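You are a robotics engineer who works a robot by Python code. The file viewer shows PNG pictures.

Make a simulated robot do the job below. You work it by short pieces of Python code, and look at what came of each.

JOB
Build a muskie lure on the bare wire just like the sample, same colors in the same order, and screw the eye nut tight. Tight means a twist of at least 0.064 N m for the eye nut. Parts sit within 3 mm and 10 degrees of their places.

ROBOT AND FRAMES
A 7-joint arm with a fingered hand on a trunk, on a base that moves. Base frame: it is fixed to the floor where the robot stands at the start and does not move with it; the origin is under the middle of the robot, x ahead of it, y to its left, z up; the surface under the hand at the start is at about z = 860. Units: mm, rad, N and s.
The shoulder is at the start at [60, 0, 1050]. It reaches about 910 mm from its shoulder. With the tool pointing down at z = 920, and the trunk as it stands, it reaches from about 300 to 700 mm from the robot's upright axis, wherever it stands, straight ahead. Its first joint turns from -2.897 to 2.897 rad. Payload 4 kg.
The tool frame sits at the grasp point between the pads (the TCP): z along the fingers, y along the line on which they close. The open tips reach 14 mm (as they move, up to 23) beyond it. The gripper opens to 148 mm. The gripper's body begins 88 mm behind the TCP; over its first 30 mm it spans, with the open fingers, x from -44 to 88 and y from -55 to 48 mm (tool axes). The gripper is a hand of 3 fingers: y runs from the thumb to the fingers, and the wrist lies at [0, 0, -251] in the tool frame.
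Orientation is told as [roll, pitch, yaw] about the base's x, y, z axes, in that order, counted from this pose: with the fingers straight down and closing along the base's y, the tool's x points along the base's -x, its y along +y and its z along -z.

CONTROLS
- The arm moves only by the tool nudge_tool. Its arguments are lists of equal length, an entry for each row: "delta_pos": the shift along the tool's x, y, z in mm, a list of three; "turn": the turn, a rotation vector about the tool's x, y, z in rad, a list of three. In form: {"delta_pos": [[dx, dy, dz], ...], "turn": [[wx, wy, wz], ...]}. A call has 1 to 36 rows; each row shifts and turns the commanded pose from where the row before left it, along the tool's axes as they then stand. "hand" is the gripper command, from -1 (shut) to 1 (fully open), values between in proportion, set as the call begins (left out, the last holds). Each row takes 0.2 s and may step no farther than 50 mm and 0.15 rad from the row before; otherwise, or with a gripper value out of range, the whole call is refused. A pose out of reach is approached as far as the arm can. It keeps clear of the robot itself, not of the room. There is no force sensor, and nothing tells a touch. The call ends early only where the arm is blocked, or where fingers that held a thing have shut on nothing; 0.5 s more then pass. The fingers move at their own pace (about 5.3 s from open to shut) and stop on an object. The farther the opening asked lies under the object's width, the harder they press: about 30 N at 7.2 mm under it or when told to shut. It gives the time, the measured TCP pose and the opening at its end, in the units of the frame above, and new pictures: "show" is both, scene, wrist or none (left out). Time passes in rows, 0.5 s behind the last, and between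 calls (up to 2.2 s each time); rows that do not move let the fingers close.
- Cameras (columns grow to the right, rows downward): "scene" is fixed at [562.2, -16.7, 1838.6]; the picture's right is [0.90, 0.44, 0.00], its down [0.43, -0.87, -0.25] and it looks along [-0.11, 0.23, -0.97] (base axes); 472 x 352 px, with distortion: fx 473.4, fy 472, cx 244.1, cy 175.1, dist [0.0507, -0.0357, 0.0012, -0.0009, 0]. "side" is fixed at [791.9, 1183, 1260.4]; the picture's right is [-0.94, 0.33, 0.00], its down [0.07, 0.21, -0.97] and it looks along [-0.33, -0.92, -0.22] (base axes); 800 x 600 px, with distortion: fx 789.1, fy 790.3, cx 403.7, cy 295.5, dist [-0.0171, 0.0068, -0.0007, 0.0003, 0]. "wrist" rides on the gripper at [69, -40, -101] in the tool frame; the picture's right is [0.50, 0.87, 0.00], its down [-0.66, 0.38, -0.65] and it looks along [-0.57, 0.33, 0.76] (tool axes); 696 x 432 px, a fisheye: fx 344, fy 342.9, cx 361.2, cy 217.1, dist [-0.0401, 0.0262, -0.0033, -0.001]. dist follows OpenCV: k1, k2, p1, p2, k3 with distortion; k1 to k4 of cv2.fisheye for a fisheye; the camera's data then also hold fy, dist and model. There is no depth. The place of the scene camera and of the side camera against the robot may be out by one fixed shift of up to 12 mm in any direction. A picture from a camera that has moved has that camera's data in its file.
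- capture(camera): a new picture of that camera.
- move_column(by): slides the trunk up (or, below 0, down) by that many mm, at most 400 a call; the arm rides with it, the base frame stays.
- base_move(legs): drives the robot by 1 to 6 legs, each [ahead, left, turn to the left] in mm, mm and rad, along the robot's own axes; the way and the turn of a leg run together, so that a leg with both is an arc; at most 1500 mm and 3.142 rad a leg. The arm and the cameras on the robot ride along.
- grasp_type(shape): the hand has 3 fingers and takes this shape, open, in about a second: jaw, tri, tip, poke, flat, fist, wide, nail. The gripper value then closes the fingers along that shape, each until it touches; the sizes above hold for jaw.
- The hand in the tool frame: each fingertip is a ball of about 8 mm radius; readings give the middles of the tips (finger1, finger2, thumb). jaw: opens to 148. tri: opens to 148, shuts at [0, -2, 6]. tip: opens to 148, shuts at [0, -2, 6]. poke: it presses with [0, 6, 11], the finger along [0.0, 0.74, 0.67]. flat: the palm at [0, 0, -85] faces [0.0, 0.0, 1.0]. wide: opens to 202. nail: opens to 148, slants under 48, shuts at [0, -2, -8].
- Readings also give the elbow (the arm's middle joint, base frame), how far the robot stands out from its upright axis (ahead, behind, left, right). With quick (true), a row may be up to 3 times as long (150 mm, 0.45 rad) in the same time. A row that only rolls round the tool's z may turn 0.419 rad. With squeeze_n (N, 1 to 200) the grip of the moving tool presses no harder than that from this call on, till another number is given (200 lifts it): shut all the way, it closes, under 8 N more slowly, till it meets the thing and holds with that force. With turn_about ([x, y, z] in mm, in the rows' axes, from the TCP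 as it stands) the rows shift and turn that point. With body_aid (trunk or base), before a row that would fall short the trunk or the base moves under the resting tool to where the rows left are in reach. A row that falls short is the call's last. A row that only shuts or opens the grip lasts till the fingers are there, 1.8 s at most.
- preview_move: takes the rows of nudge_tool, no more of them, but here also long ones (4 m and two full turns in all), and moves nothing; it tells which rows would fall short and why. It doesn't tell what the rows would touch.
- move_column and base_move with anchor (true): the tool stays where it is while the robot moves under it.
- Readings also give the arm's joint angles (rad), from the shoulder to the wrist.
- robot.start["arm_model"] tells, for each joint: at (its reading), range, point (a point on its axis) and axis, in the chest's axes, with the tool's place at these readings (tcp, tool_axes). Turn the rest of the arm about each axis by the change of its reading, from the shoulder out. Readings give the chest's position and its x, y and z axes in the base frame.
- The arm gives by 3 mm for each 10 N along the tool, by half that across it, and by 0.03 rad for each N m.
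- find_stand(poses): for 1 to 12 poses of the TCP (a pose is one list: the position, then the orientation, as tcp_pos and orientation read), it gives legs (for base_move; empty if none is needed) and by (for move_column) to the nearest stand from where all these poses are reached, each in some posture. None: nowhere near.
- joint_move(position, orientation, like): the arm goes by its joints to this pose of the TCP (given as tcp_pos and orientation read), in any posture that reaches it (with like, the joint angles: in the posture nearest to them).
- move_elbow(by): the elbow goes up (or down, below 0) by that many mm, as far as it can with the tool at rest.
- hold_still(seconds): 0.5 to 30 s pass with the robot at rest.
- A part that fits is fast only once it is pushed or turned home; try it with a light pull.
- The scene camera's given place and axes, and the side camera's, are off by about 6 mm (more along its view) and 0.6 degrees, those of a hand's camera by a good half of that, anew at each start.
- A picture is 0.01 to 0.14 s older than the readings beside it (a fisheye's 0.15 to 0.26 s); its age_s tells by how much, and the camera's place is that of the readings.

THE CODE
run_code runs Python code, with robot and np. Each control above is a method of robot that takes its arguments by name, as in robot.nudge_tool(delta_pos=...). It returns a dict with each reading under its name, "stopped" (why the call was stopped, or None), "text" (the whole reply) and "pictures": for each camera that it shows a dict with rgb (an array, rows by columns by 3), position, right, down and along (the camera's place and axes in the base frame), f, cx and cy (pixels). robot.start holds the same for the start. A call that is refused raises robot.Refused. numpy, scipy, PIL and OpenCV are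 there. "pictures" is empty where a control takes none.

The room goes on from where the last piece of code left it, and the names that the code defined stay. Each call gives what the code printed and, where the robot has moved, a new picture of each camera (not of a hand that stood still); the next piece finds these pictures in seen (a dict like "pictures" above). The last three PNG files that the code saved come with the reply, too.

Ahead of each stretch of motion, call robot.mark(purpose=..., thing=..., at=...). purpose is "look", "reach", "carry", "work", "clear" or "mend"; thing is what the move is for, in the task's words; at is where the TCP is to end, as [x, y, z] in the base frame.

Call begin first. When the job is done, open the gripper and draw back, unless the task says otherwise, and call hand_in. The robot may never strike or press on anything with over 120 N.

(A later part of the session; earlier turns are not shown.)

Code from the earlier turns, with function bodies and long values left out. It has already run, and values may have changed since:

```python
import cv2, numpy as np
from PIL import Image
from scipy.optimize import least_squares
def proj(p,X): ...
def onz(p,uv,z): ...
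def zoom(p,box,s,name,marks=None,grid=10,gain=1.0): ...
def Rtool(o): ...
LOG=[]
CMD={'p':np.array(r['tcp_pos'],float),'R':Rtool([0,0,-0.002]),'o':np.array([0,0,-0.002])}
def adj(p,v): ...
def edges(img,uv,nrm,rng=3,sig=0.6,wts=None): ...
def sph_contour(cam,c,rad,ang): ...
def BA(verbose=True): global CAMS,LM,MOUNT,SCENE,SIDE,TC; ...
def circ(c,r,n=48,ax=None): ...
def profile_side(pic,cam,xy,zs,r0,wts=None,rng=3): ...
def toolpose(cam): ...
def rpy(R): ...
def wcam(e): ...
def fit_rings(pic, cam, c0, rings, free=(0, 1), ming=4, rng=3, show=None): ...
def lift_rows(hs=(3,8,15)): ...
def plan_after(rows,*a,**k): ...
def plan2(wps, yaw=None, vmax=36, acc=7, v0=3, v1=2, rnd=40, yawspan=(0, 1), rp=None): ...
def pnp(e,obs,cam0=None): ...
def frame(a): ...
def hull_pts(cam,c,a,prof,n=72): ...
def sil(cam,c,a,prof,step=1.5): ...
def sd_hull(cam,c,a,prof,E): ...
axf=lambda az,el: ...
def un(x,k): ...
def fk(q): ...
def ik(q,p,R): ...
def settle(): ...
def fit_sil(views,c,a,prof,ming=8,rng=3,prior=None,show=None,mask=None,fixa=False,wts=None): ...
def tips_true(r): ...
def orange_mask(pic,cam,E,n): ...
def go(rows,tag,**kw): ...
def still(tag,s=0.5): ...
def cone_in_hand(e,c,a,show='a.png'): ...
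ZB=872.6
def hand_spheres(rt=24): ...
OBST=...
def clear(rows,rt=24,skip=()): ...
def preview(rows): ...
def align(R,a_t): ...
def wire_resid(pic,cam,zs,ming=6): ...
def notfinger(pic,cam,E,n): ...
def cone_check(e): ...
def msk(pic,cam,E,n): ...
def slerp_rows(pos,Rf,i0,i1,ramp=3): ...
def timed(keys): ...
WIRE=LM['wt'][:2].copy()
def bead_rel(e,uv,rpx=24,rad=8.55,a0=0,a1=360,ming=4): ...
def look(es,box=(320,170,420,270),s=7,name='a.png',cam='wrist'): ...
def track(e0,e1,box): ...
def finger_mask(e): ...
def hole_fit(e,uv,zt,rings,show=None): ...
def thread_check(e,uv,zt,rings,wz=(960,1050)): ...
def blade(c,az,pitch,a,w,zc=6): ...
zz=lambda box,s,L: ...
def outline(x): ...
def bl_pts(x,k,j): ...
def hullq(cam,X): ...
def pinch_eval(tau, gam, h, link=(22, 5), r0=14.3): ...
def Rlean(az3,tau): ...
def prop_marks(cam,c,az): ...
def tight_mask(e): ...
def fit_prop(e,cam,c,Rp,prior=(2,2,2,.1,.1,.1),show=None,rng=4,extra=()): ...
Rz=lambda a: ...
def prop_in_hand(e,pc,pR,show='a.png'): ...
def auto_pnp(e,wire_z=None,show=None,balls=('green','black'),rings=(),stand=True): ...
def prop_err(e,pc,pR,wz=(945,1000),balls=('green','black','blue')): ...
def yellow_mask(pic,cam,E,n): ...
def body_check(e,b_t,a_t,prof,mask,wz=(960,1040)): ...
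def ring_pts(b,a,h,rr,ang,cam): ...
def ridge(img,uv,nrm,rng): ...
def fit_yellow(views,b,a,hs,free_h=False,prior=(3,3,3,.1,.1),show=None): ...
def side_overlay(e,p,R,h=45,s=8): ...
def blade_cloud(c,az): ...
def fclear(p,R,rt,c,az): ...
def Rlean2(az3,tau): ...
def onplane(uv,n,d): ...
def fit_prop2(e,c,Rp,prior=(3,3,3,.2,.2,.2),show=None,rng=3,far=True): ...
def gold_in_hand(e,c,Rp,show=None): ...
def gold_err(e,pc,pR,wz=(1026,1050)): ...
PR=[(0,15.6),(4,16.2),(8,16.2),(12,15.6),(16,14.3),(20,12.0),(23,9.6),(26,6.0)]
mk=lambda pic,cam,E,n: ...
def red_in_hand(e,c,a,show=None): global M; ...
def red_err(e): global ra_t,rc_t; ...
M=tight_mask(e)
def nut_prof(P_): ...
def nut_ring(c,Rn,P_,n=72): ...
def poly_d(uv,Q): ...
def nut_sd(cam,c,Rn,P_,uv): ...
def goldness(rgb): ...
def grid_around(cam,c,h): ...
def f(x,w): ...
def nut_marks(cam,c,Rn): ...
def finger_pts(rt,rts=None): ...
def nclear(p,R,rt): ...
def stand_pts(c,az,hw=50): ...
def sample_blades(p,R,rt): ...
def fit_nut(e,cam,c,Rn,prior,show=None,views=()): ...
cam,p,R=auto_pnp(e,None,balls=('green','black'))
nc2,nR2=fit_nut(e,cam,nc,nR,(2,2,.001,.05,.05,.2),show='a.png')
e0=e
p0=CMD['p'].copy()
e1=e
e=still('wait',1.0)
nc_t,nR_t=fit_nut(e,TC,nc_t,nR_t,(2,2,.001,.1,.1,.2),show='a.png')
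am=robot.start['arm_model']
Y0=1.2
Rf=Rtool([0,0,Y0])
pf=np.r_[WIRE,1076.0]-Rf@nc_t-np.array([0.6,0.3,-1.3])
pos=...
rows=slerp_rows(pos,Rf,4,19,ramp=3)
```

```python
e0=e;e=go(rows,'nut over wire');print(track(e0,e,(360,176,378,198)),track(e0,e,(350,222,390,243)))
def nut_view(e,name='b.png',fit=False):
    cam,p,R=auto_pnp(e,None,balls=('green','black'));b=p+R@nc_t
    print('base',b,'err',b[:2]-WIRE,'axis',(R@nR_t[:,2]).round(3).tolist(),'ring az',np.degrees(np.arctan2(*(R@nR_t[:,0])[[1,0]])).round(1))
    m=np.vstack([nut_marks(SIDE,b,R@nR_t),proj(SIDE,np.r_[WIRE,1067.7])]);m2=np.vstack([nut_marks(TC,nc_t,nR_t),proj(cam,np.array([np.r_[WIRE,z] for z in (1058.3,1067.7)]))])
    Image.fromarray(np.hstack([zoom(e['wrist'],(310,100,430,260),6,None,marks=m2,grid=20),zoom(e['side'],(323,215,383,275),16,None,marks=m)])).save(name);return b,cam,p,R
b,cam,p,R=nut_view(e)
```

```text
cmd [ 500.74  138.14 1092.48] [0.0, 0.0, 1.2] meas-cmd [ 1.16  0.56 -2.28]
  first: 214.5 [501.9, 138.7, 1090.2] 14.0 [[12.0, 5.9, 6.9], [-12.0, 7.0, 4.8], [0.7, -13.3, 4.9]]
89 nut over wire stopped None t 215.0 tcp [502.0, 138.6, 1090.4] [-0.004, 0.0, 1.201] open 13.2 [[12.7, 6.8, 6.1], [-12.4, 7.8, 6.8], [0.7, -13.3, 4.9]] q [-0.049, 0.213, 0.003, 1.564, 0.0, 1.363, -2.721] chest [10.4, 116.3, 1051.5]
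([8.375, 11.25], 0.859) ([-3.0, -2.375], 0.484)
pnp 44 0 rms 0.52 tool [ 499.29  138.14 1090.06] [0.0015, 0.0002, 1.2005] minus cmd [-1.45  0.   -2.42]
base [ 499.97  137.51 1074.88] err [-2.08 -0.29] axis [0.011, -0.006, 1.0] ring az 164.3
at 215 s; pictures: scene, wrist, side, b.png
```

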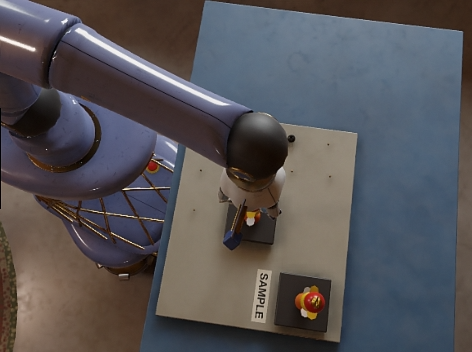

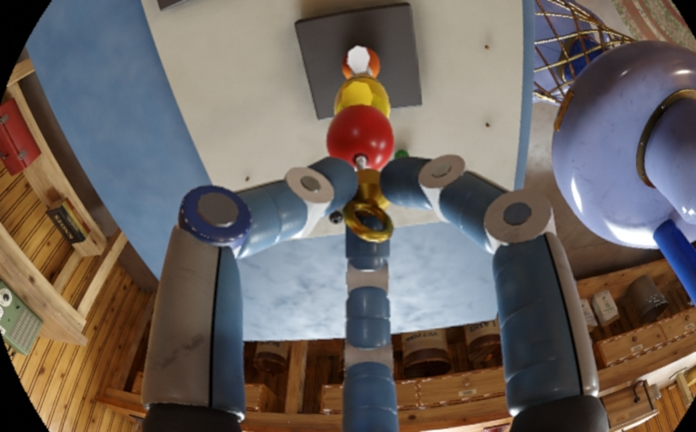

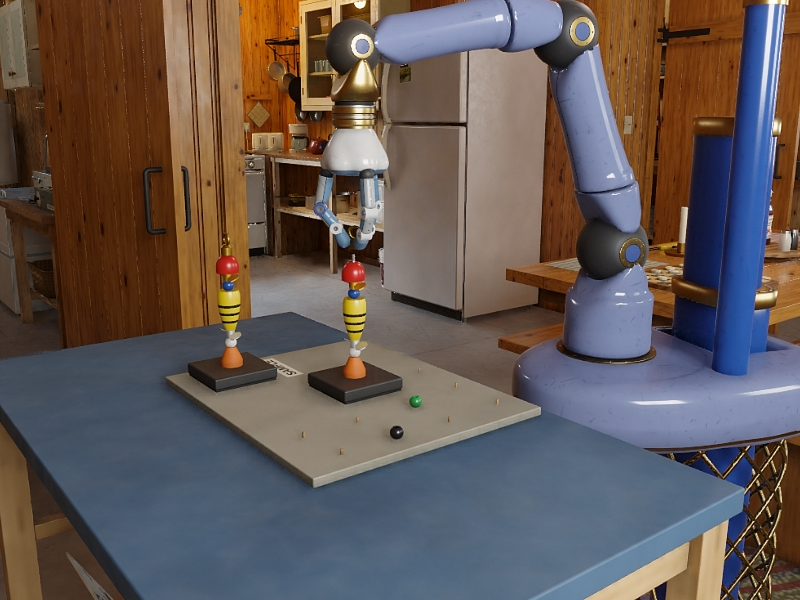

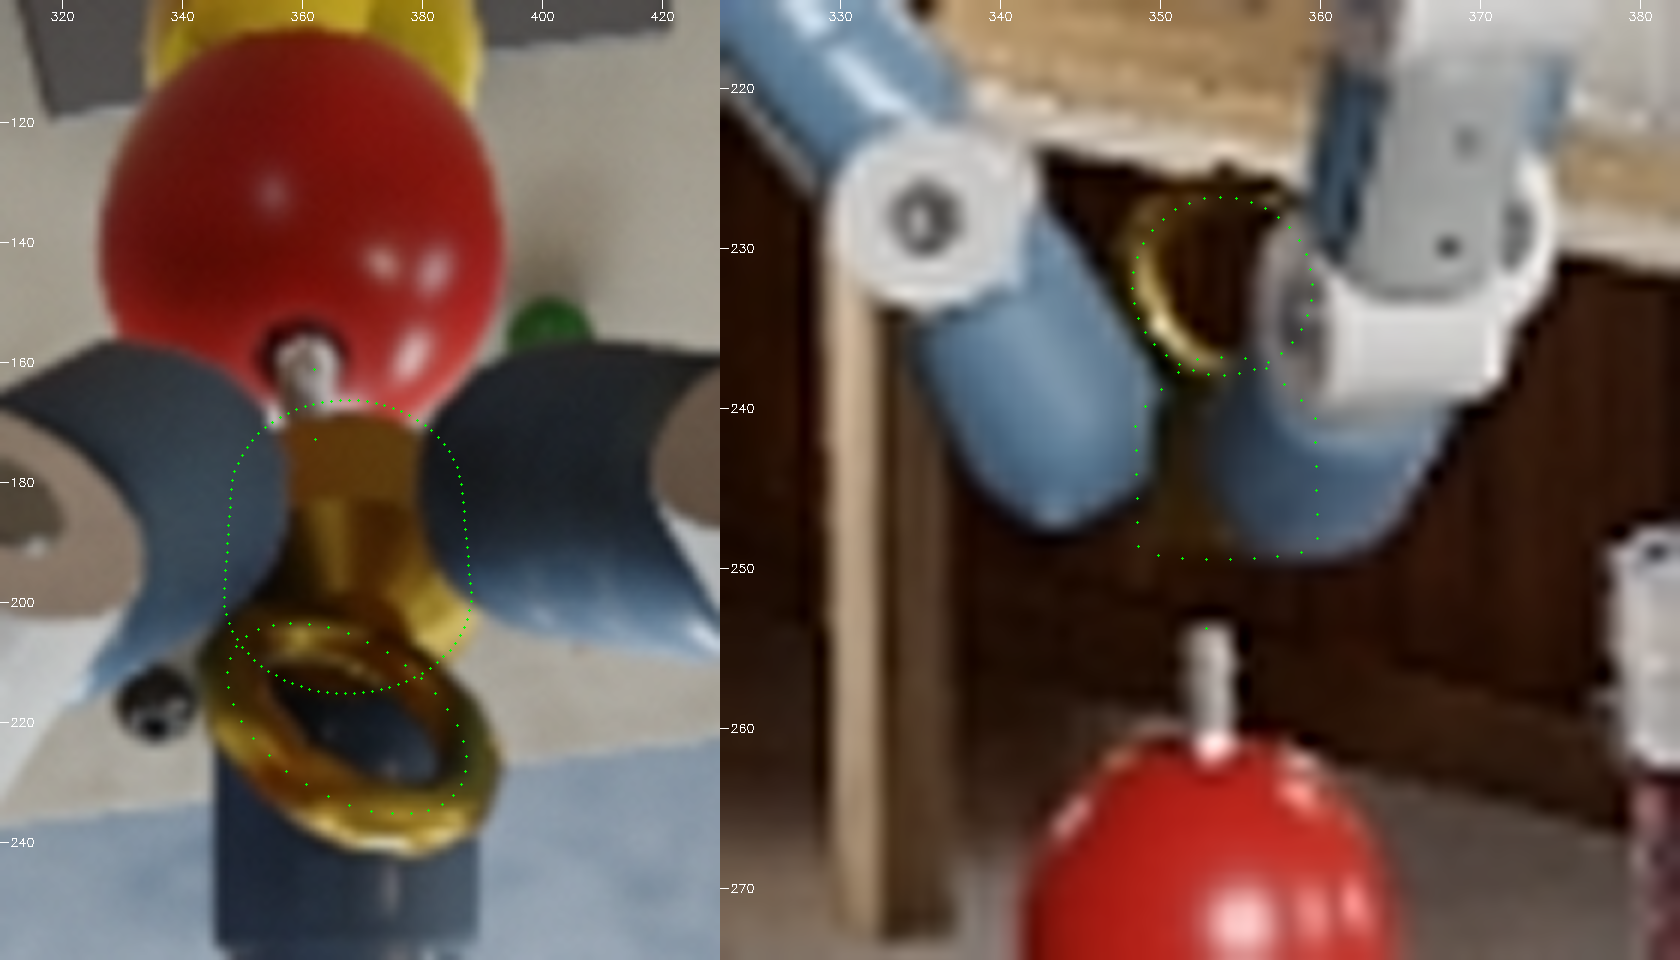

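```python
def redimg(rgb):
    f=rgb.astype(float);r_=np.clip((f[...,0]-f[...,1])/(f.sum(2)+30)*400,0,255);return np.dstack([r_]*3)
# calibrate the red profile on the board pictures (luminance edges)
def red_edges(e,cam,c,prof,rng=2.5):
    global M
    M=tight_mask(e);uv,n=sil(cam,c,np.array([0,0,1.]),prof);E,g=edges(e['wrist']['rgb'],uv,n,rng);return E[(g>10)&mk(None,cam,E,n)]
cs=[(LOG[i],auto_pnp(LOG[i],None,balls=('green','black'))[0]) for i in (72,73)]
Es=[red_edges(q,cm,np.r_[367.35,234.8,ZB],PR) for q,cm in cs];up=np.array([0,0,1.])
prf=lambda x:[(z,r_+d) for (z,r_),d in zip(PR,x)]
s=least_squares(lambda x:np.concatenate([sd_hull(cm,np.r_[367.35+x[0],234.8+x[1],ZB],up,prf(x[2:]),E)/.3 for (q,cm),E in zip(cs,Es)]+[x[2:]/.5]),np.zeros(10),loss='soft_l1');print(s.x,np.std(s.fun));PR2=prf(s.x[2:])
def red_xy(e,cam,z=1032.3,keep=lambda E:np.ones(len(E),bool)):
    c=np.r_[WIRE,z]
    for rng in (3,1.5):
        E=red_edges(e,cam,c,PR2,rng);E=E[keep(E)];s=least_squares(lambda x:sd_hull(cam,np.r_[x,z],up,PR2,E)/.3,c[:2],loss='soft_l1');c=np.r_[s.x,z]
    return c[:2]-WIRE,round(np.std(s.fun)*.3,2),len(E)
c81,p81,R81=auto_pnp(LOG[81],None,balls=('green','black'))
print('81',red_xy(LOG[81],c81));print('now',red_xy(e,cam,keep=lambda E:E[:,1]<155))
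print('side',fit_sil([(e['side'],SIDE)],np.r_[WIRE,1032.3],up,PR2,prior=[3,.01,3,1e-4,1e-4]))
print('wire lateral 81',onz(c81,(367.8,233),1062.5)[:2]-WIRE,'now',onz(cam,(360.8,164),1060.5)[:2]-WIRE)
Image.fromarray(np.hstack([zoom(q['wrist'],(335,145,400,250),10,None,gain=g_) for q,g_ in ((LOG[88],1),(e,1.4))])).save('a.png')
```

```text
pnp 57 1 rms 0.55 tool [367.56 232.31 893.04] [0.0027, -0.0009, -1.2066] minus cmd [ 0.67 -2.59 -1.97]
pnp 56 1 rms 0.53 tool [369.14 235.42 888.34] [0.0038, -0.0011, -1.2068] minus cmd [ 1.97 -1.19 -1.45]
[-0.26  0.02 -0.06 -0.48 -0.29  0.18  0.37  0.52  0.    0.  ] 2.059877778520945
pnp 71 0 rms 0.41 tool [ 503.41  138.2  1048.36] [0.0011, -0.0004, -1.2066] minus cmd [ 1.66 -1.43 -2.2 ]
81 (array([ 0.78, -0.09]), np.float64(0.46), 148)
now (array([ 1.23, -1.3 ]), np.float64(0.33), 90)
side (array([ 502.59,  137.8 , 1031.46]), array([0., 0., 1.]), np.float64(0.47557680771558475), [45])
wire lateral 81 [0.46 0.02] now [0.47 0.22]
at 215 s; pictures: a.png
```

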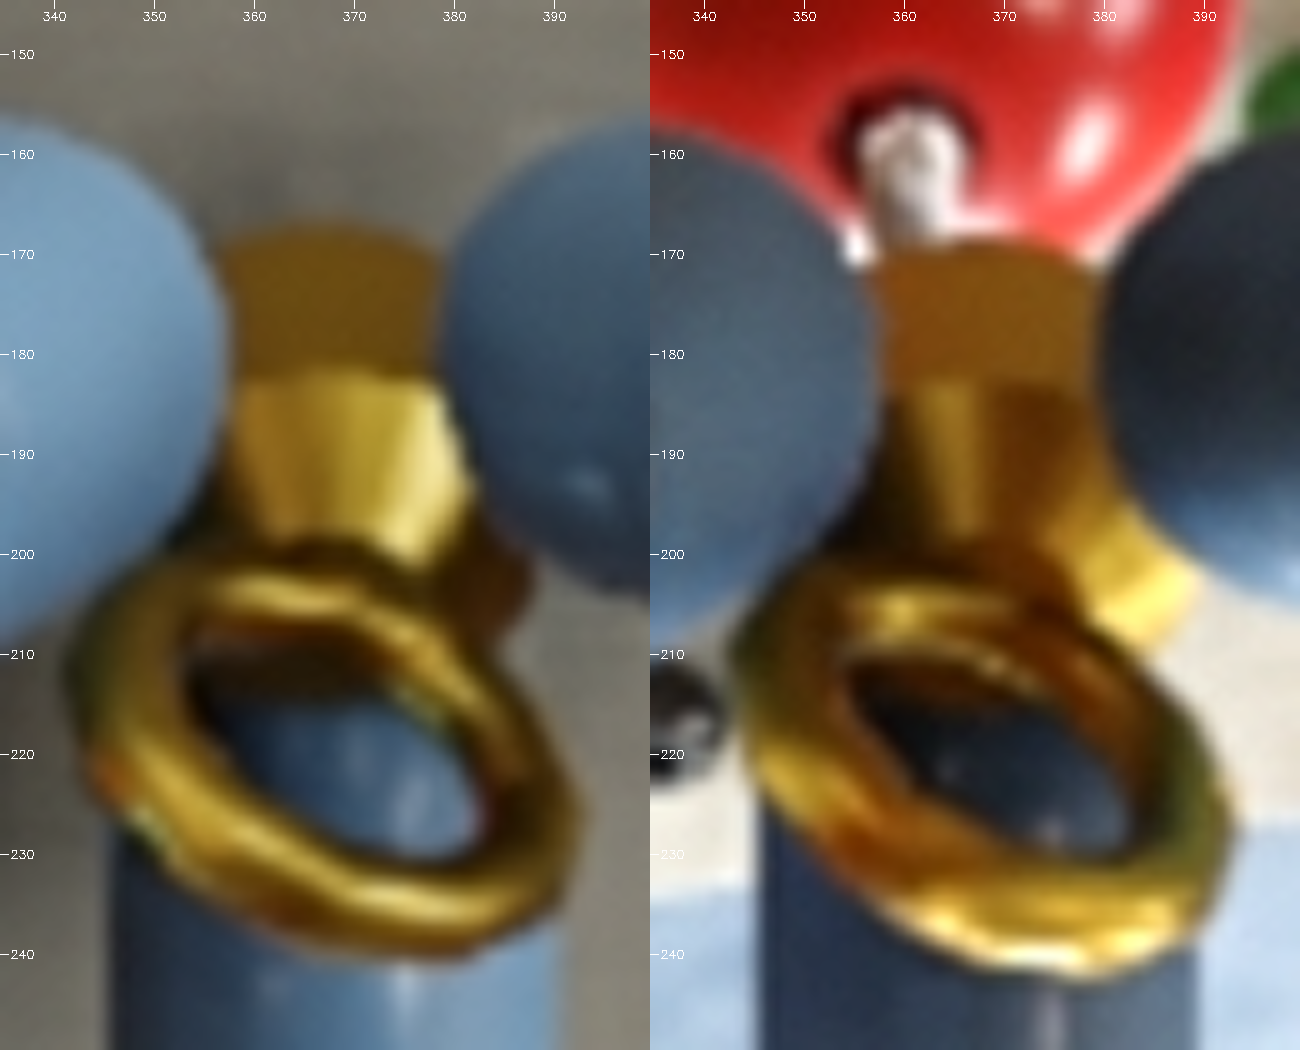

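```python
nc_t=np.array([0.07,-0.56,15.2]);e0=e
e=go(timed([(3,CMD['p']+[2.3,-0.15,-5.0])]),'nut at tip');print(track(e0,e,(358,178,380,235)))
b,cam,p,R=nut_view(e)
print('red',red_xy(e,cam,1031.7,keep=lambda E:E[:,1]<155))
```

```text
cmd [ 503.04  137.99 1087.48] [0.0, 0.0, 1.2] meas-cmd [ 1.16  1.21 -0.78]
  first: 215.9 [504.2, 139.2, 1086.7] 13.1 [[11.1, 5.6, 6.0], [-12.4, 7.8, 6.8], [0.7, -13.3, 4.9]]
90 nut at tip stopped None t 216.4 tcp [504.3, 139.3, 1086.4] [-0.004, 0.0, 1.201] open 13.1 [[11.1, 5.6, 6.0], [-12.4, 7.8, 6.8], [0.7, -13.3, 4.9]] q [-0.049, 0.223, 0.003, 1.564, 0.0, 1.353, -2.721] chest [10.4, 116.3, 1051.5]
([-0.25, 0.0], 0.958)
pnp 45 0 rms 0.37 tool [ 501.74  138.59 1085.44] [0.0001, -0.0003, 1.1992] minus cmd [-1.3   0.6  -2.04]
base [ 502.24  138.33 1070.24] err [0.19 0.52] axis [0.01, -0.006, 1.0] ring az 164.3
red (array([ 0.77, -0.69]), np.float64(0.32), 82)
at 216 s; pictures: scene, wrist, side, b.png
```

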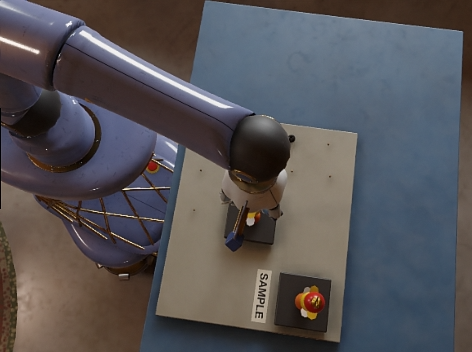

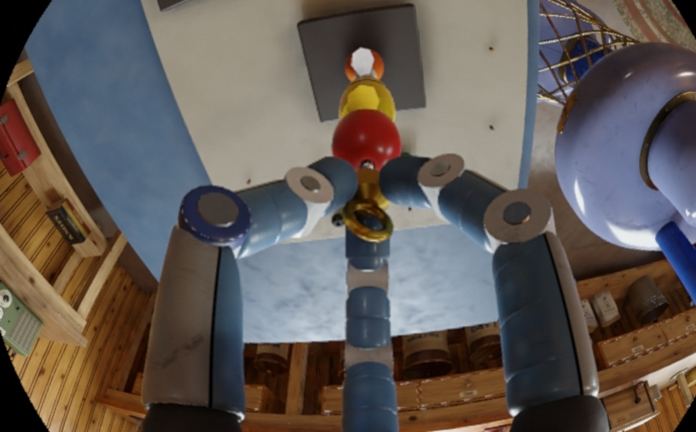

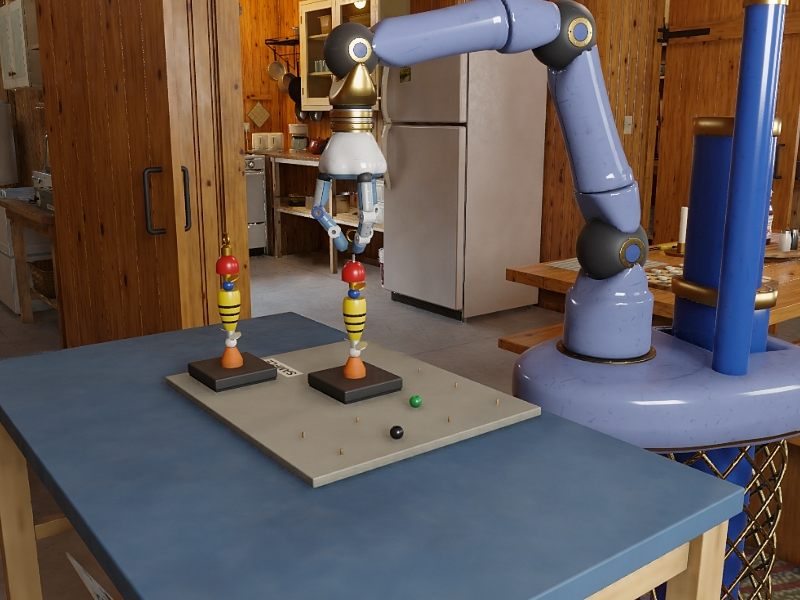

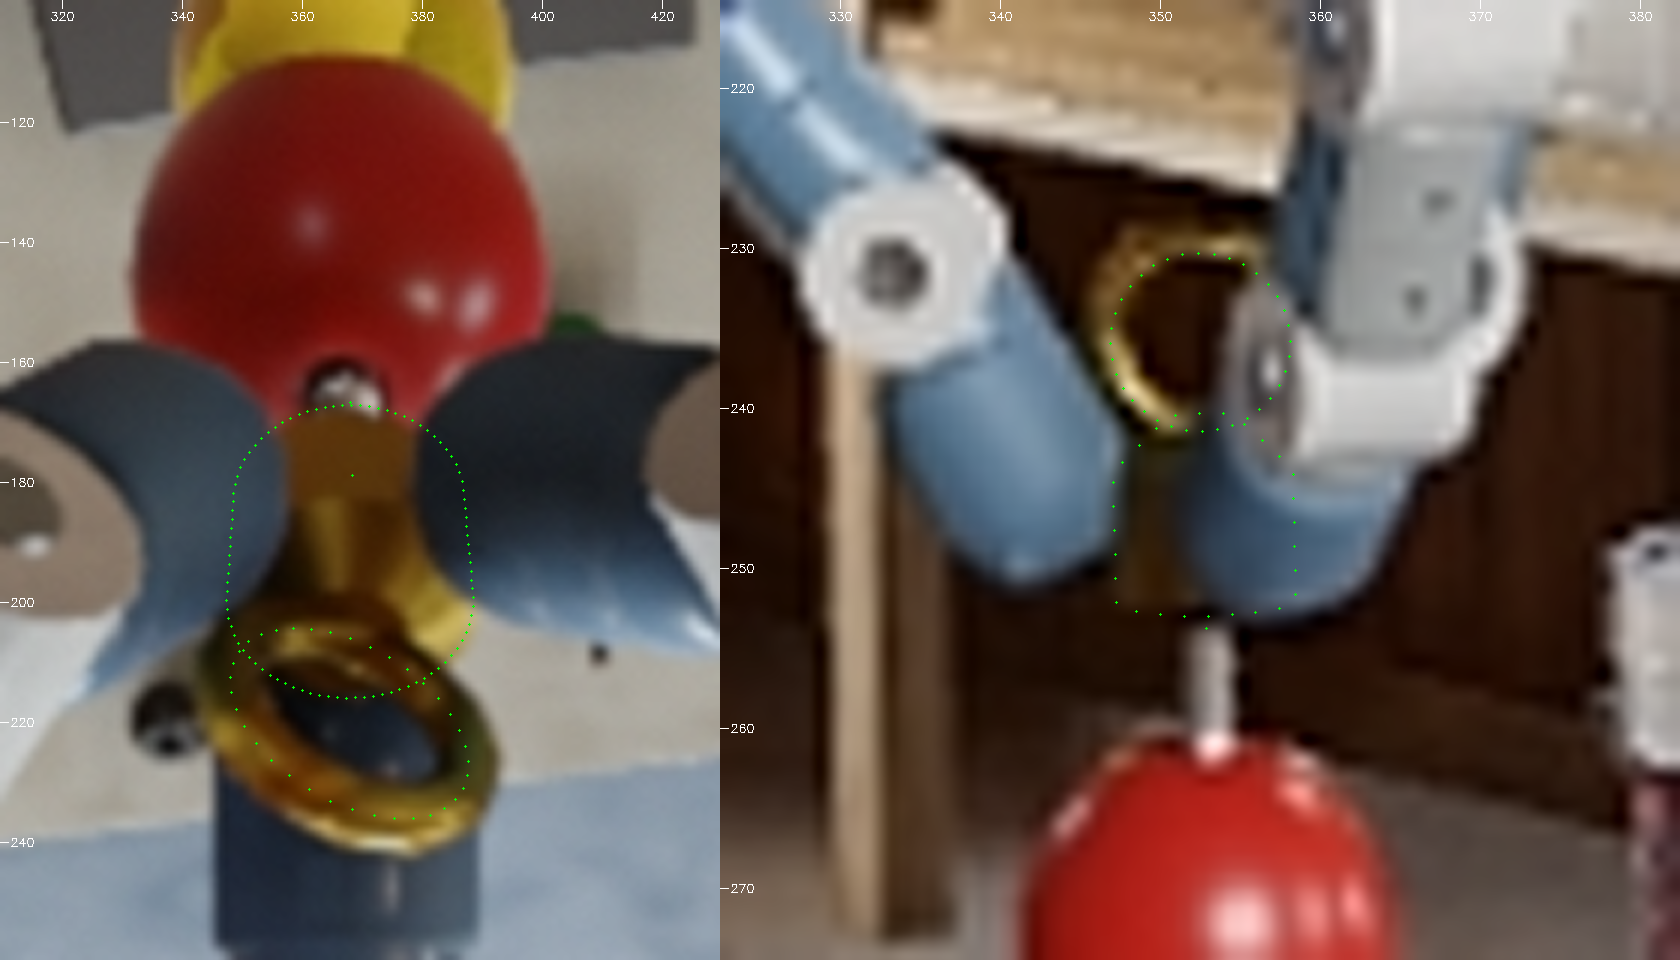

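```python
def track_side(e0,e1,box,guess=(0,0),m=4,s=10):
    g=lambda e:cv2.cvtColor(e['side']['rgb'],cv2.COLOR_RGB2GRAY).astype(np.float32)
    x0,y0,x1,y1=box;gx,gy=[int(round(v)) for v in guess]
    T=cv2.resize(g(e0)[y0-m:y1+m,x0-m:x1+m],None,fx=s,fy=s,interpolation=cv2.INTER_CUBIC)[m*s:-m*s,m*s:-m*s];I=cv2.resize(g(e1)[y0-m+gy:y1+m+gy,x0-m+gx:x1+m+gx],None,fx=s,fy=s,interpolation=cv2.INTER_CUBIC)
    _,v,_,l=cv2.minMaxLoc(cv2.matchTemplate(I,T,cv2.TM_CCOEFF_NORMED));return np.array(l)/s-m+[gx,gy],round(v,3)
PP={}
for i,wz in ((46,(960,1040)),(47,(960,1020)),(54,(1012,1050)),(55,(1012,1050)),(78,(1036,1050)),(79,(1036,1050)),(89,None),(90,None)):
    PP[i]=auto_pnp(LOG[i],wz,balls=('green','black'))
cu=lambda i:proj(SIDE,PP[i][1]+PP[i][2]@[0,0,-150])
u0=cu(79);bx=(int(u0[0]-21),int(u0[1]-9),int(u0[0]+22),int(u0[1]+11))
for i in PP:
    d,v=track_side(LOG[79],LOG[i],bx,cu(i)-u0);print(i,'obs-pred px',(d-(cu(i)-u0)).round(2),v)
Image.fromarray(np.hstack([zoom(LOG[i]['side'],(313,110,393,200),8,None,marks=[cu(i)]) for i in (79,90)])).save('a.png')
```

```text
pnp 79 1 rms 0.48 tool [ 502.58  139.29 1119.42] [-0.0118, 0.0059, -0.7496] minus cmd [ 1.17 -0.31 -0.42]
pnp 76 1 rms 0.45 tool [ 502.38  139.53 1102.57] [-0.0124, 0.0051, -0.7505] minus cmd [ 0.57  0.04 -1.28]
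pnp 62 0 rms 0.41 tool [ 503.72  136.92 1075.93] [0.0005, -0.0003, -0.955] minus cmd [ 0.65 -1.08 -1.57]
pnp 57 0 rms 0.39 tool [ 503.45  139.09 1070.41] [-0.0001, 0.0007, -0.9544] minus cmd [ 0.43  0.   -1.69]
pnp 81 0 rms 0.44 tool [ 503.2   138.79 1091.17] [0.0023, -0.0013, -1.2065] minus cmd [ 1.14 -0.74 -0.39]
pnp 71 0 rms 0.46 tool [ 503.02  138.87 1083.3 ] [0.002, -0.0008, -1.2065] minus cmd [ 1.26 -0.76 -1.25]
pnp 44 0 rms 0.52 tool [ 499.29  138.14 1090.06] [0.0015, 0.0002, 1.2005] minus cmd [-1.45  0.   -2.42]
pnp 45 0 rms 0.37 tool [ 501.74  138.59 1085.44] [0.0001, -0.0003, 1.1992] minus cmd [-1.3   0.6  -2.04]
46 obs-pred px [ 0.33 -0.46] 0.93
47 obs-pred px [0.15 0.18] 0.958
54 obs-pred px [-0.18  0.2 ] 0.969
55 obs-pred px [0.28 0.05] 0.965
78 obs-pred px [-0.15 -0.17] 0.971
79 obs-pred px [0. 0.] 1.0
89 obs-pred px [-0.99 -0.31] 0.966
90 obs-pred px [-1.6  -0.06] 0.975
at 216 s; pictures: a.png
```

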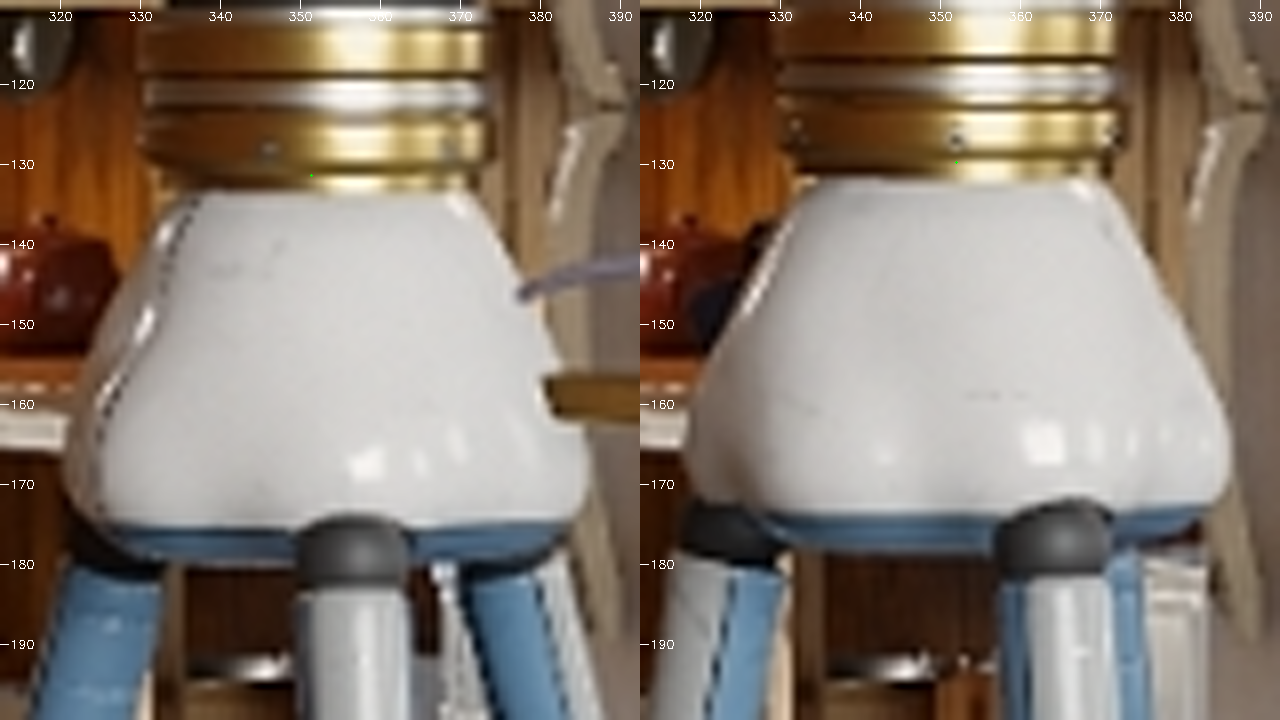

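```python
e0=e;p0=CMD['p'].copy()
rows=[(p0+[-0.15*min(1,d/1.),-0.25*min(1,d/1.),-d],CMD['o']) for d in (1,2,3,4)]
e=go(rows,'nut on tip');print(track(e0,e,(358,178,380,235)))
b,cam,p,R=nut_view(e)
print('red',red_xy(e,cam,1031.7,keep=lambda E:E[:,1]<155))
CB=(331,112,373,136)
def cuff(e,ref=90):
    dz=e['r']['cmd'][0][2]-LOG[ref]['r']['cmd'][0][2];d,v=track_side(LOG[ref],e,CB,(0,-dz*.765));print('cuff: right %.2f mm, dz %.2f (cmd %.2f)'%(d[0]/.765,-d[1]/.765,dz),v);return -d[1]/.765
print(proj(SIDE,np.r_[WIRE,1240.])-proj(SIDE,np.r_[WIRE,1241.]));cuff(e)
```

```text
cmd [ 502.89  137.74 1083.48] [0.0, 0.0, 1.2] meas-cmd [ 1.11  0.76 -0.08]
  first: 217.5 [504.0, 138.5, 1083.4] 13.1 [[11.1, 5.6, 6.0], [-12.4, 7.8, 6.8], [0.7, -13.3, 4.9]]
91 nut on tip stopped None t 218.0 tcp [503.9, 138.5, 1083.3] [-0.004, 0.0, 1.201] open 13.1 [[11.1, 5.6, 6.0], [-12.4, 7.8, 6.8], [0.7, -13.3, 4.9]] q [-0.049, 0.225, 0.003, 1.573, 0.0, 1.342, -2.721] chest [10.4, 116.3, 1051.5]
([0.0, 0.0], 0.998)
pnp 45 0 rms 0.42 tool [ 502.26  139.46 1081.66] [0.0004, 0.001, 1.1998] minus cmd [-0.63  1.72 -1.82]
base [ 502.74  139.18 1066.46] err [0.69 1.38] axis [0.011, -0.005, 1.0] ring az 164.3
red (array([ 0.85, -0.15]), np.float64(0.37), 82)
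[0.01 0.77]
cuff: right -0.26 mm, dz -3.53 (cmd -4.00) 0.954
at 218 s; pictures: scene, wrist, side, b.png
```

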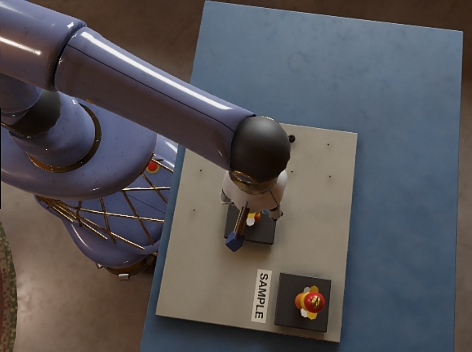

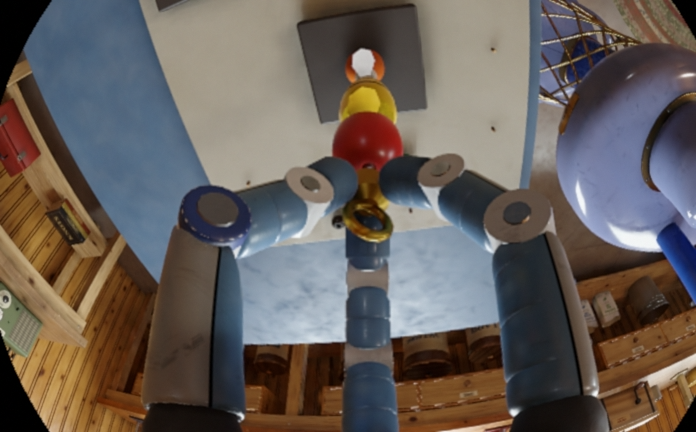

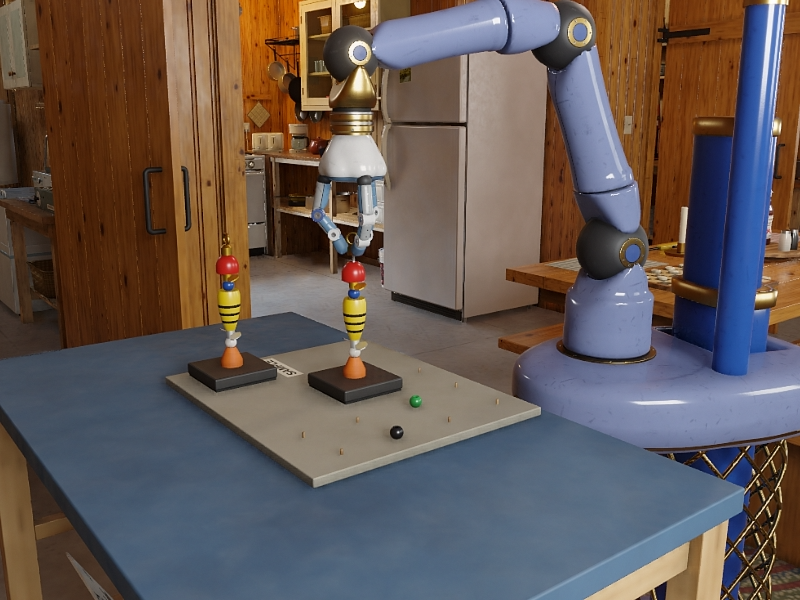

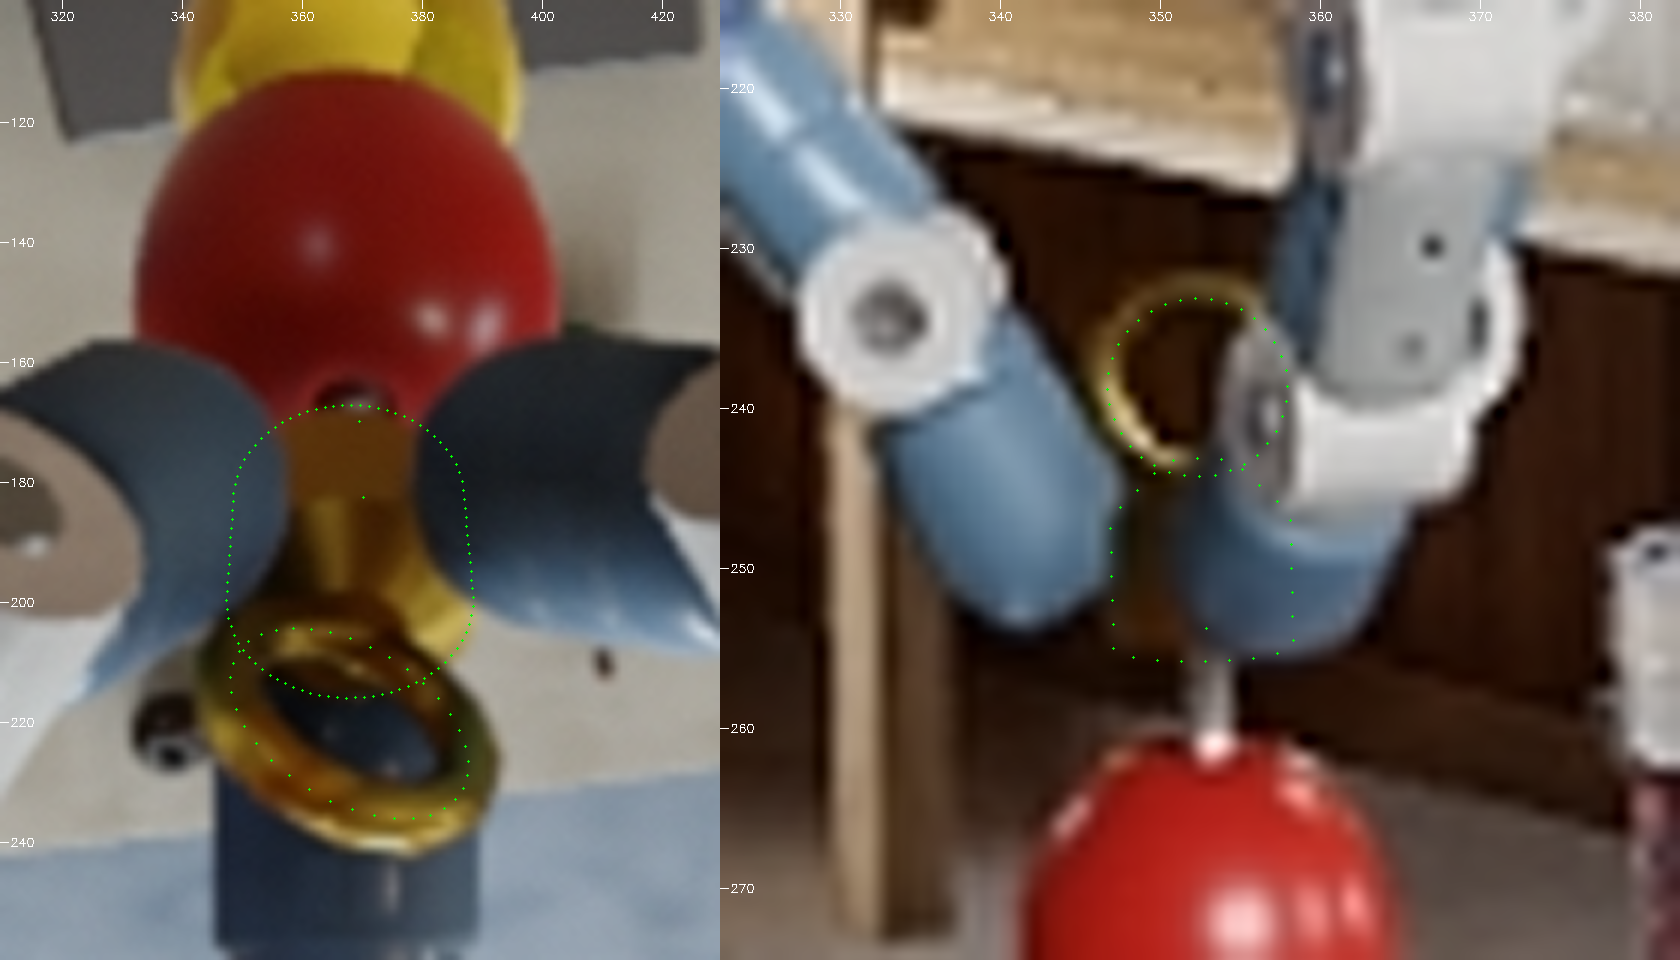

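```python
e0=e;p0=CMD['p'].copy()
rows=[(p0+[-0.45*s,-0.5*s,-d],CMD['o']) for s,d in ((.7,.3),(1,.9),(1,1.6))]
e=go(rows,'nut on tip 2');print(track(e0,e,(358,178,380,235)))
b,cam,p,R=nut_view(e)
print('red',red_xy(e,cam,1031.7,keep=lambda E:E[:,1]<155));cuff(e)
```

```text
cmd [ 502.44  137.24 1081.88] [0.0, 0.0, 1.2] meas-cmd [ 0.86  1.26 -1.38]
  first: 219.0 [503.3, 138.5, 1080.5] 13.0 [[11.1, 5.6, 6.0], [-12.4, 7.8, 6.8], [0.7, -13.3, 4.9]]
92 nut on tip 2 stopped None t 219.5 tcp [503.3, 138.6, 1080.5] [-0.004, 0.0, 1.201] open 13.0 [[11.1, 5.6, 6.0], [-12.4, 7.8, 6.8], [0.7, -13.3, 4.9]] q [-0.047, 0.222, 0.003, 1.585, 0.0, 1.333, -2.723] chest [10.5, 116.3, 1051.5]
([-0.125, 1.5], 0.875)
pnp 46 1 rms 0.43 tool [ 500.67  138.34 1079.1 ] [0.0007, -0.0008, 1.2016] minus cmd [-1.78  1.11 -2.78]
base [ 501.16  138.09 1063.9 ] err [-0.89  0.29] axis [0.01, -0.007, 1.0] ring az 164.4
red (array([ 0.78, -0.61]), np.float64(0.31), 78)
cuff: right 0.92 mm, dz -6.41 (cmd -5.60) 0.975
at 219 s; pictures: scene, wrist, side, b.png
```

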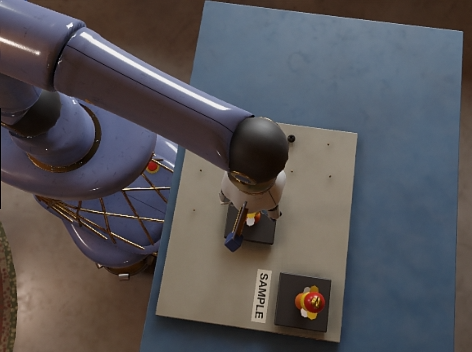

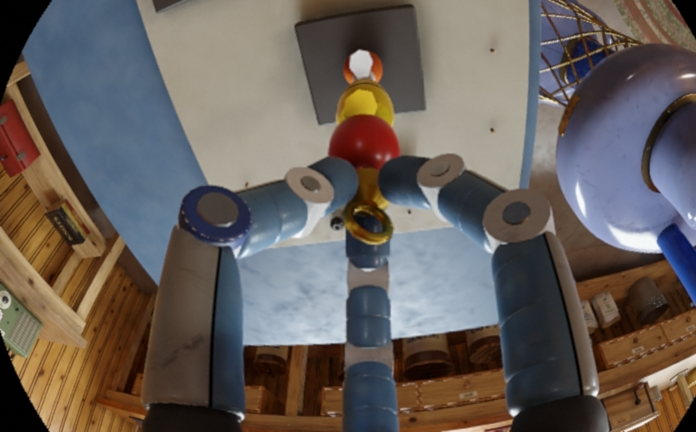

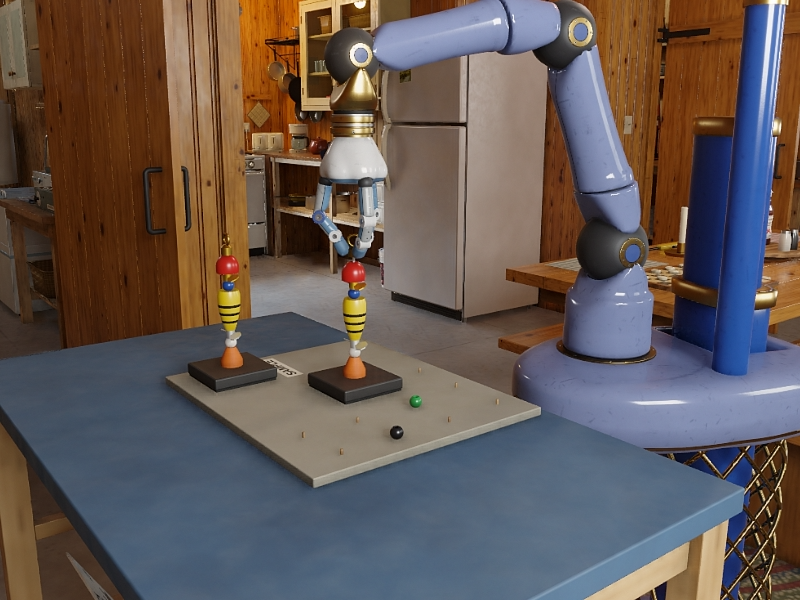

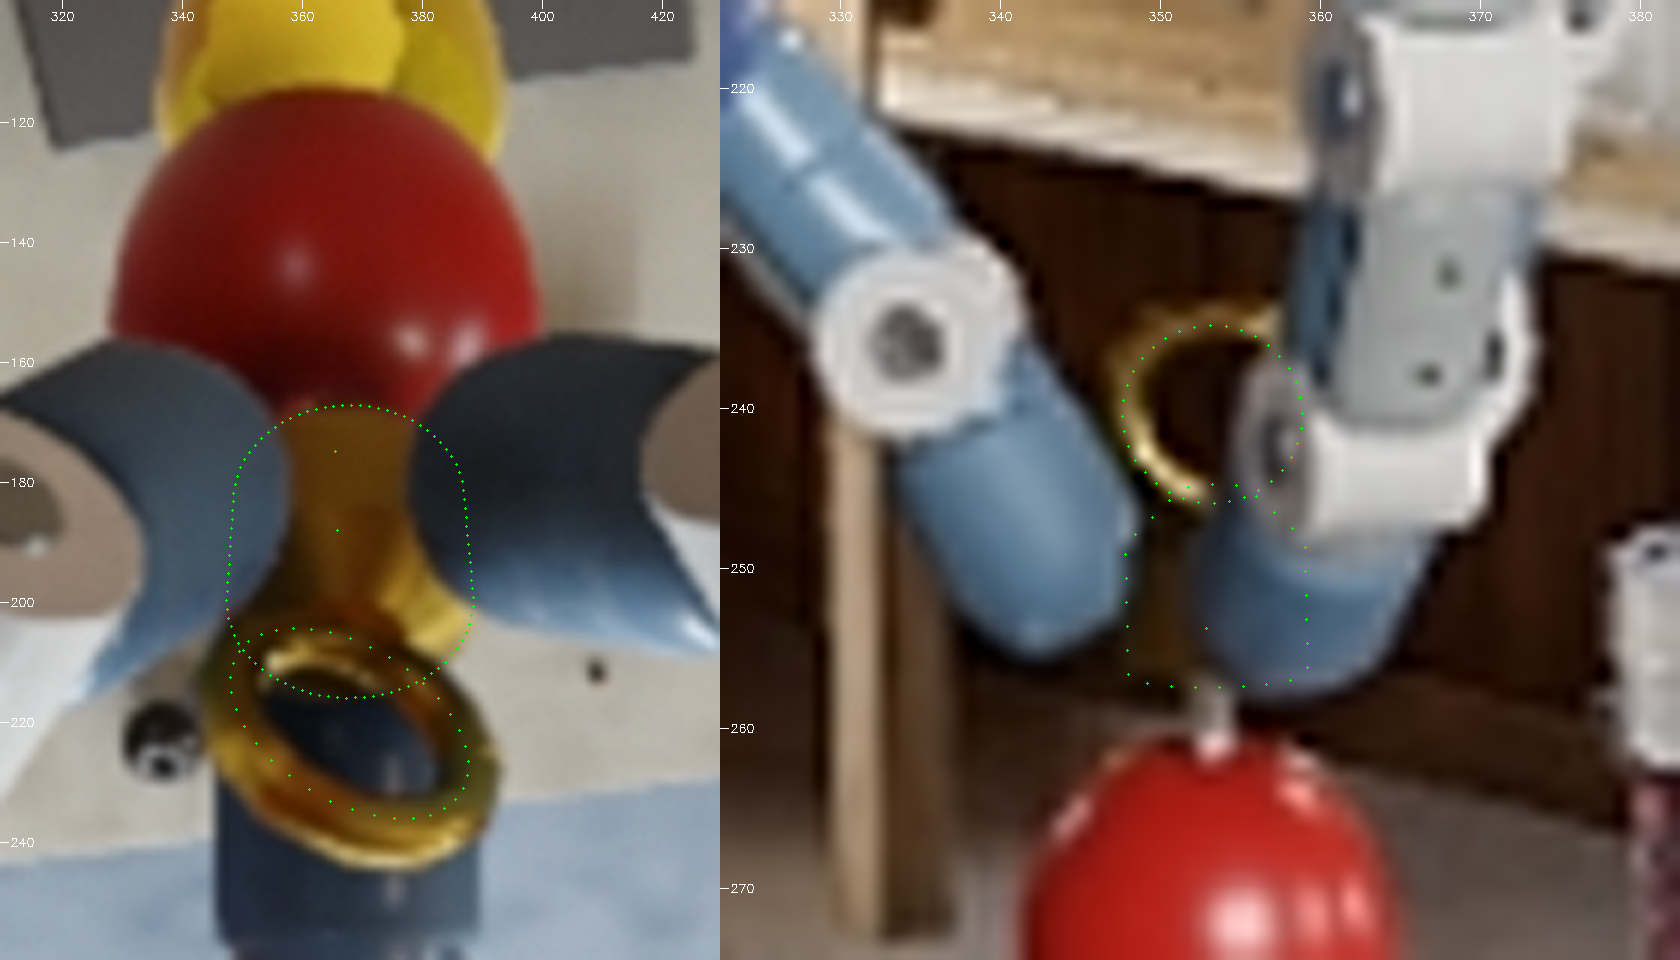

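```python
e0=e;p0=CMD['p'].copy();y0=CMD['o'][2]
robot.mark(purpose='work',thing='eye nut',at=[502.4,137.3,1075.5])
w=np.array([.07,.12]+[.145]*12+[.11,.06]);cw=np.cumsum(w)
rows=[(p0+[0,0,-1.2*min(1,c/1.6)],np.array([0,0,y0-c])) for c in cw]
e=go(rows,'nut turn 1');print(track(e0,e,(358,178,380,235)))
b,cam,p,R=nut_view(e)
print('red',red_xy(e,cam,1031.7,keep=lambda E:E[:,1]<155));cuff(e)
```

```text
cmd [ 502.44  137.24 1080.68] [0.0, 0.0, -0.9] meas-cmd [ 1.36  1.36 -1.48]
  first: 223.0 [503.8, 138.6, 1079.2] 13.3 [[11.1, 5.6, 6.0], [-12.4, 7.8, 6.8], [0.7, -13.3, 4.9]]
93 nut turn 1 stopped None t 223.5 tcp [503.8, 138.7, 1079.1] [-0.001, -0.004, -0.897] open 13.3 [[11.1, 5.6, 6.0], [-12.4, 7.8, 6.8], [0.7, -13.3, 4.9]] q [-0.276, 0.23, -0.267, 1.583, 0.058, 1.335, -0.674] chest [9.0, 116.6, 1050.4]
([-1.75, -3.5], 0.669)
pnp 38 1 rms 0.43 tool [ 503.02  137.35 1078.38] [-0.0014, -0.0047, -0.8986] minus cmd [ 0.58  0.11 -2.3 ]
base [ 502.56  136.98 1063.18] err [ 0.52 -0.82] axis [-0.012, -0.001, 1.0] ring az 44.1
red (array([0.65, 0.11]), np.float64(0.55), 72)
cuff: right 0.78 mm, dz -7.71 (cmd -6.80) 0.978
at 224 s; pictures: scene, wrist, side, b.png
```

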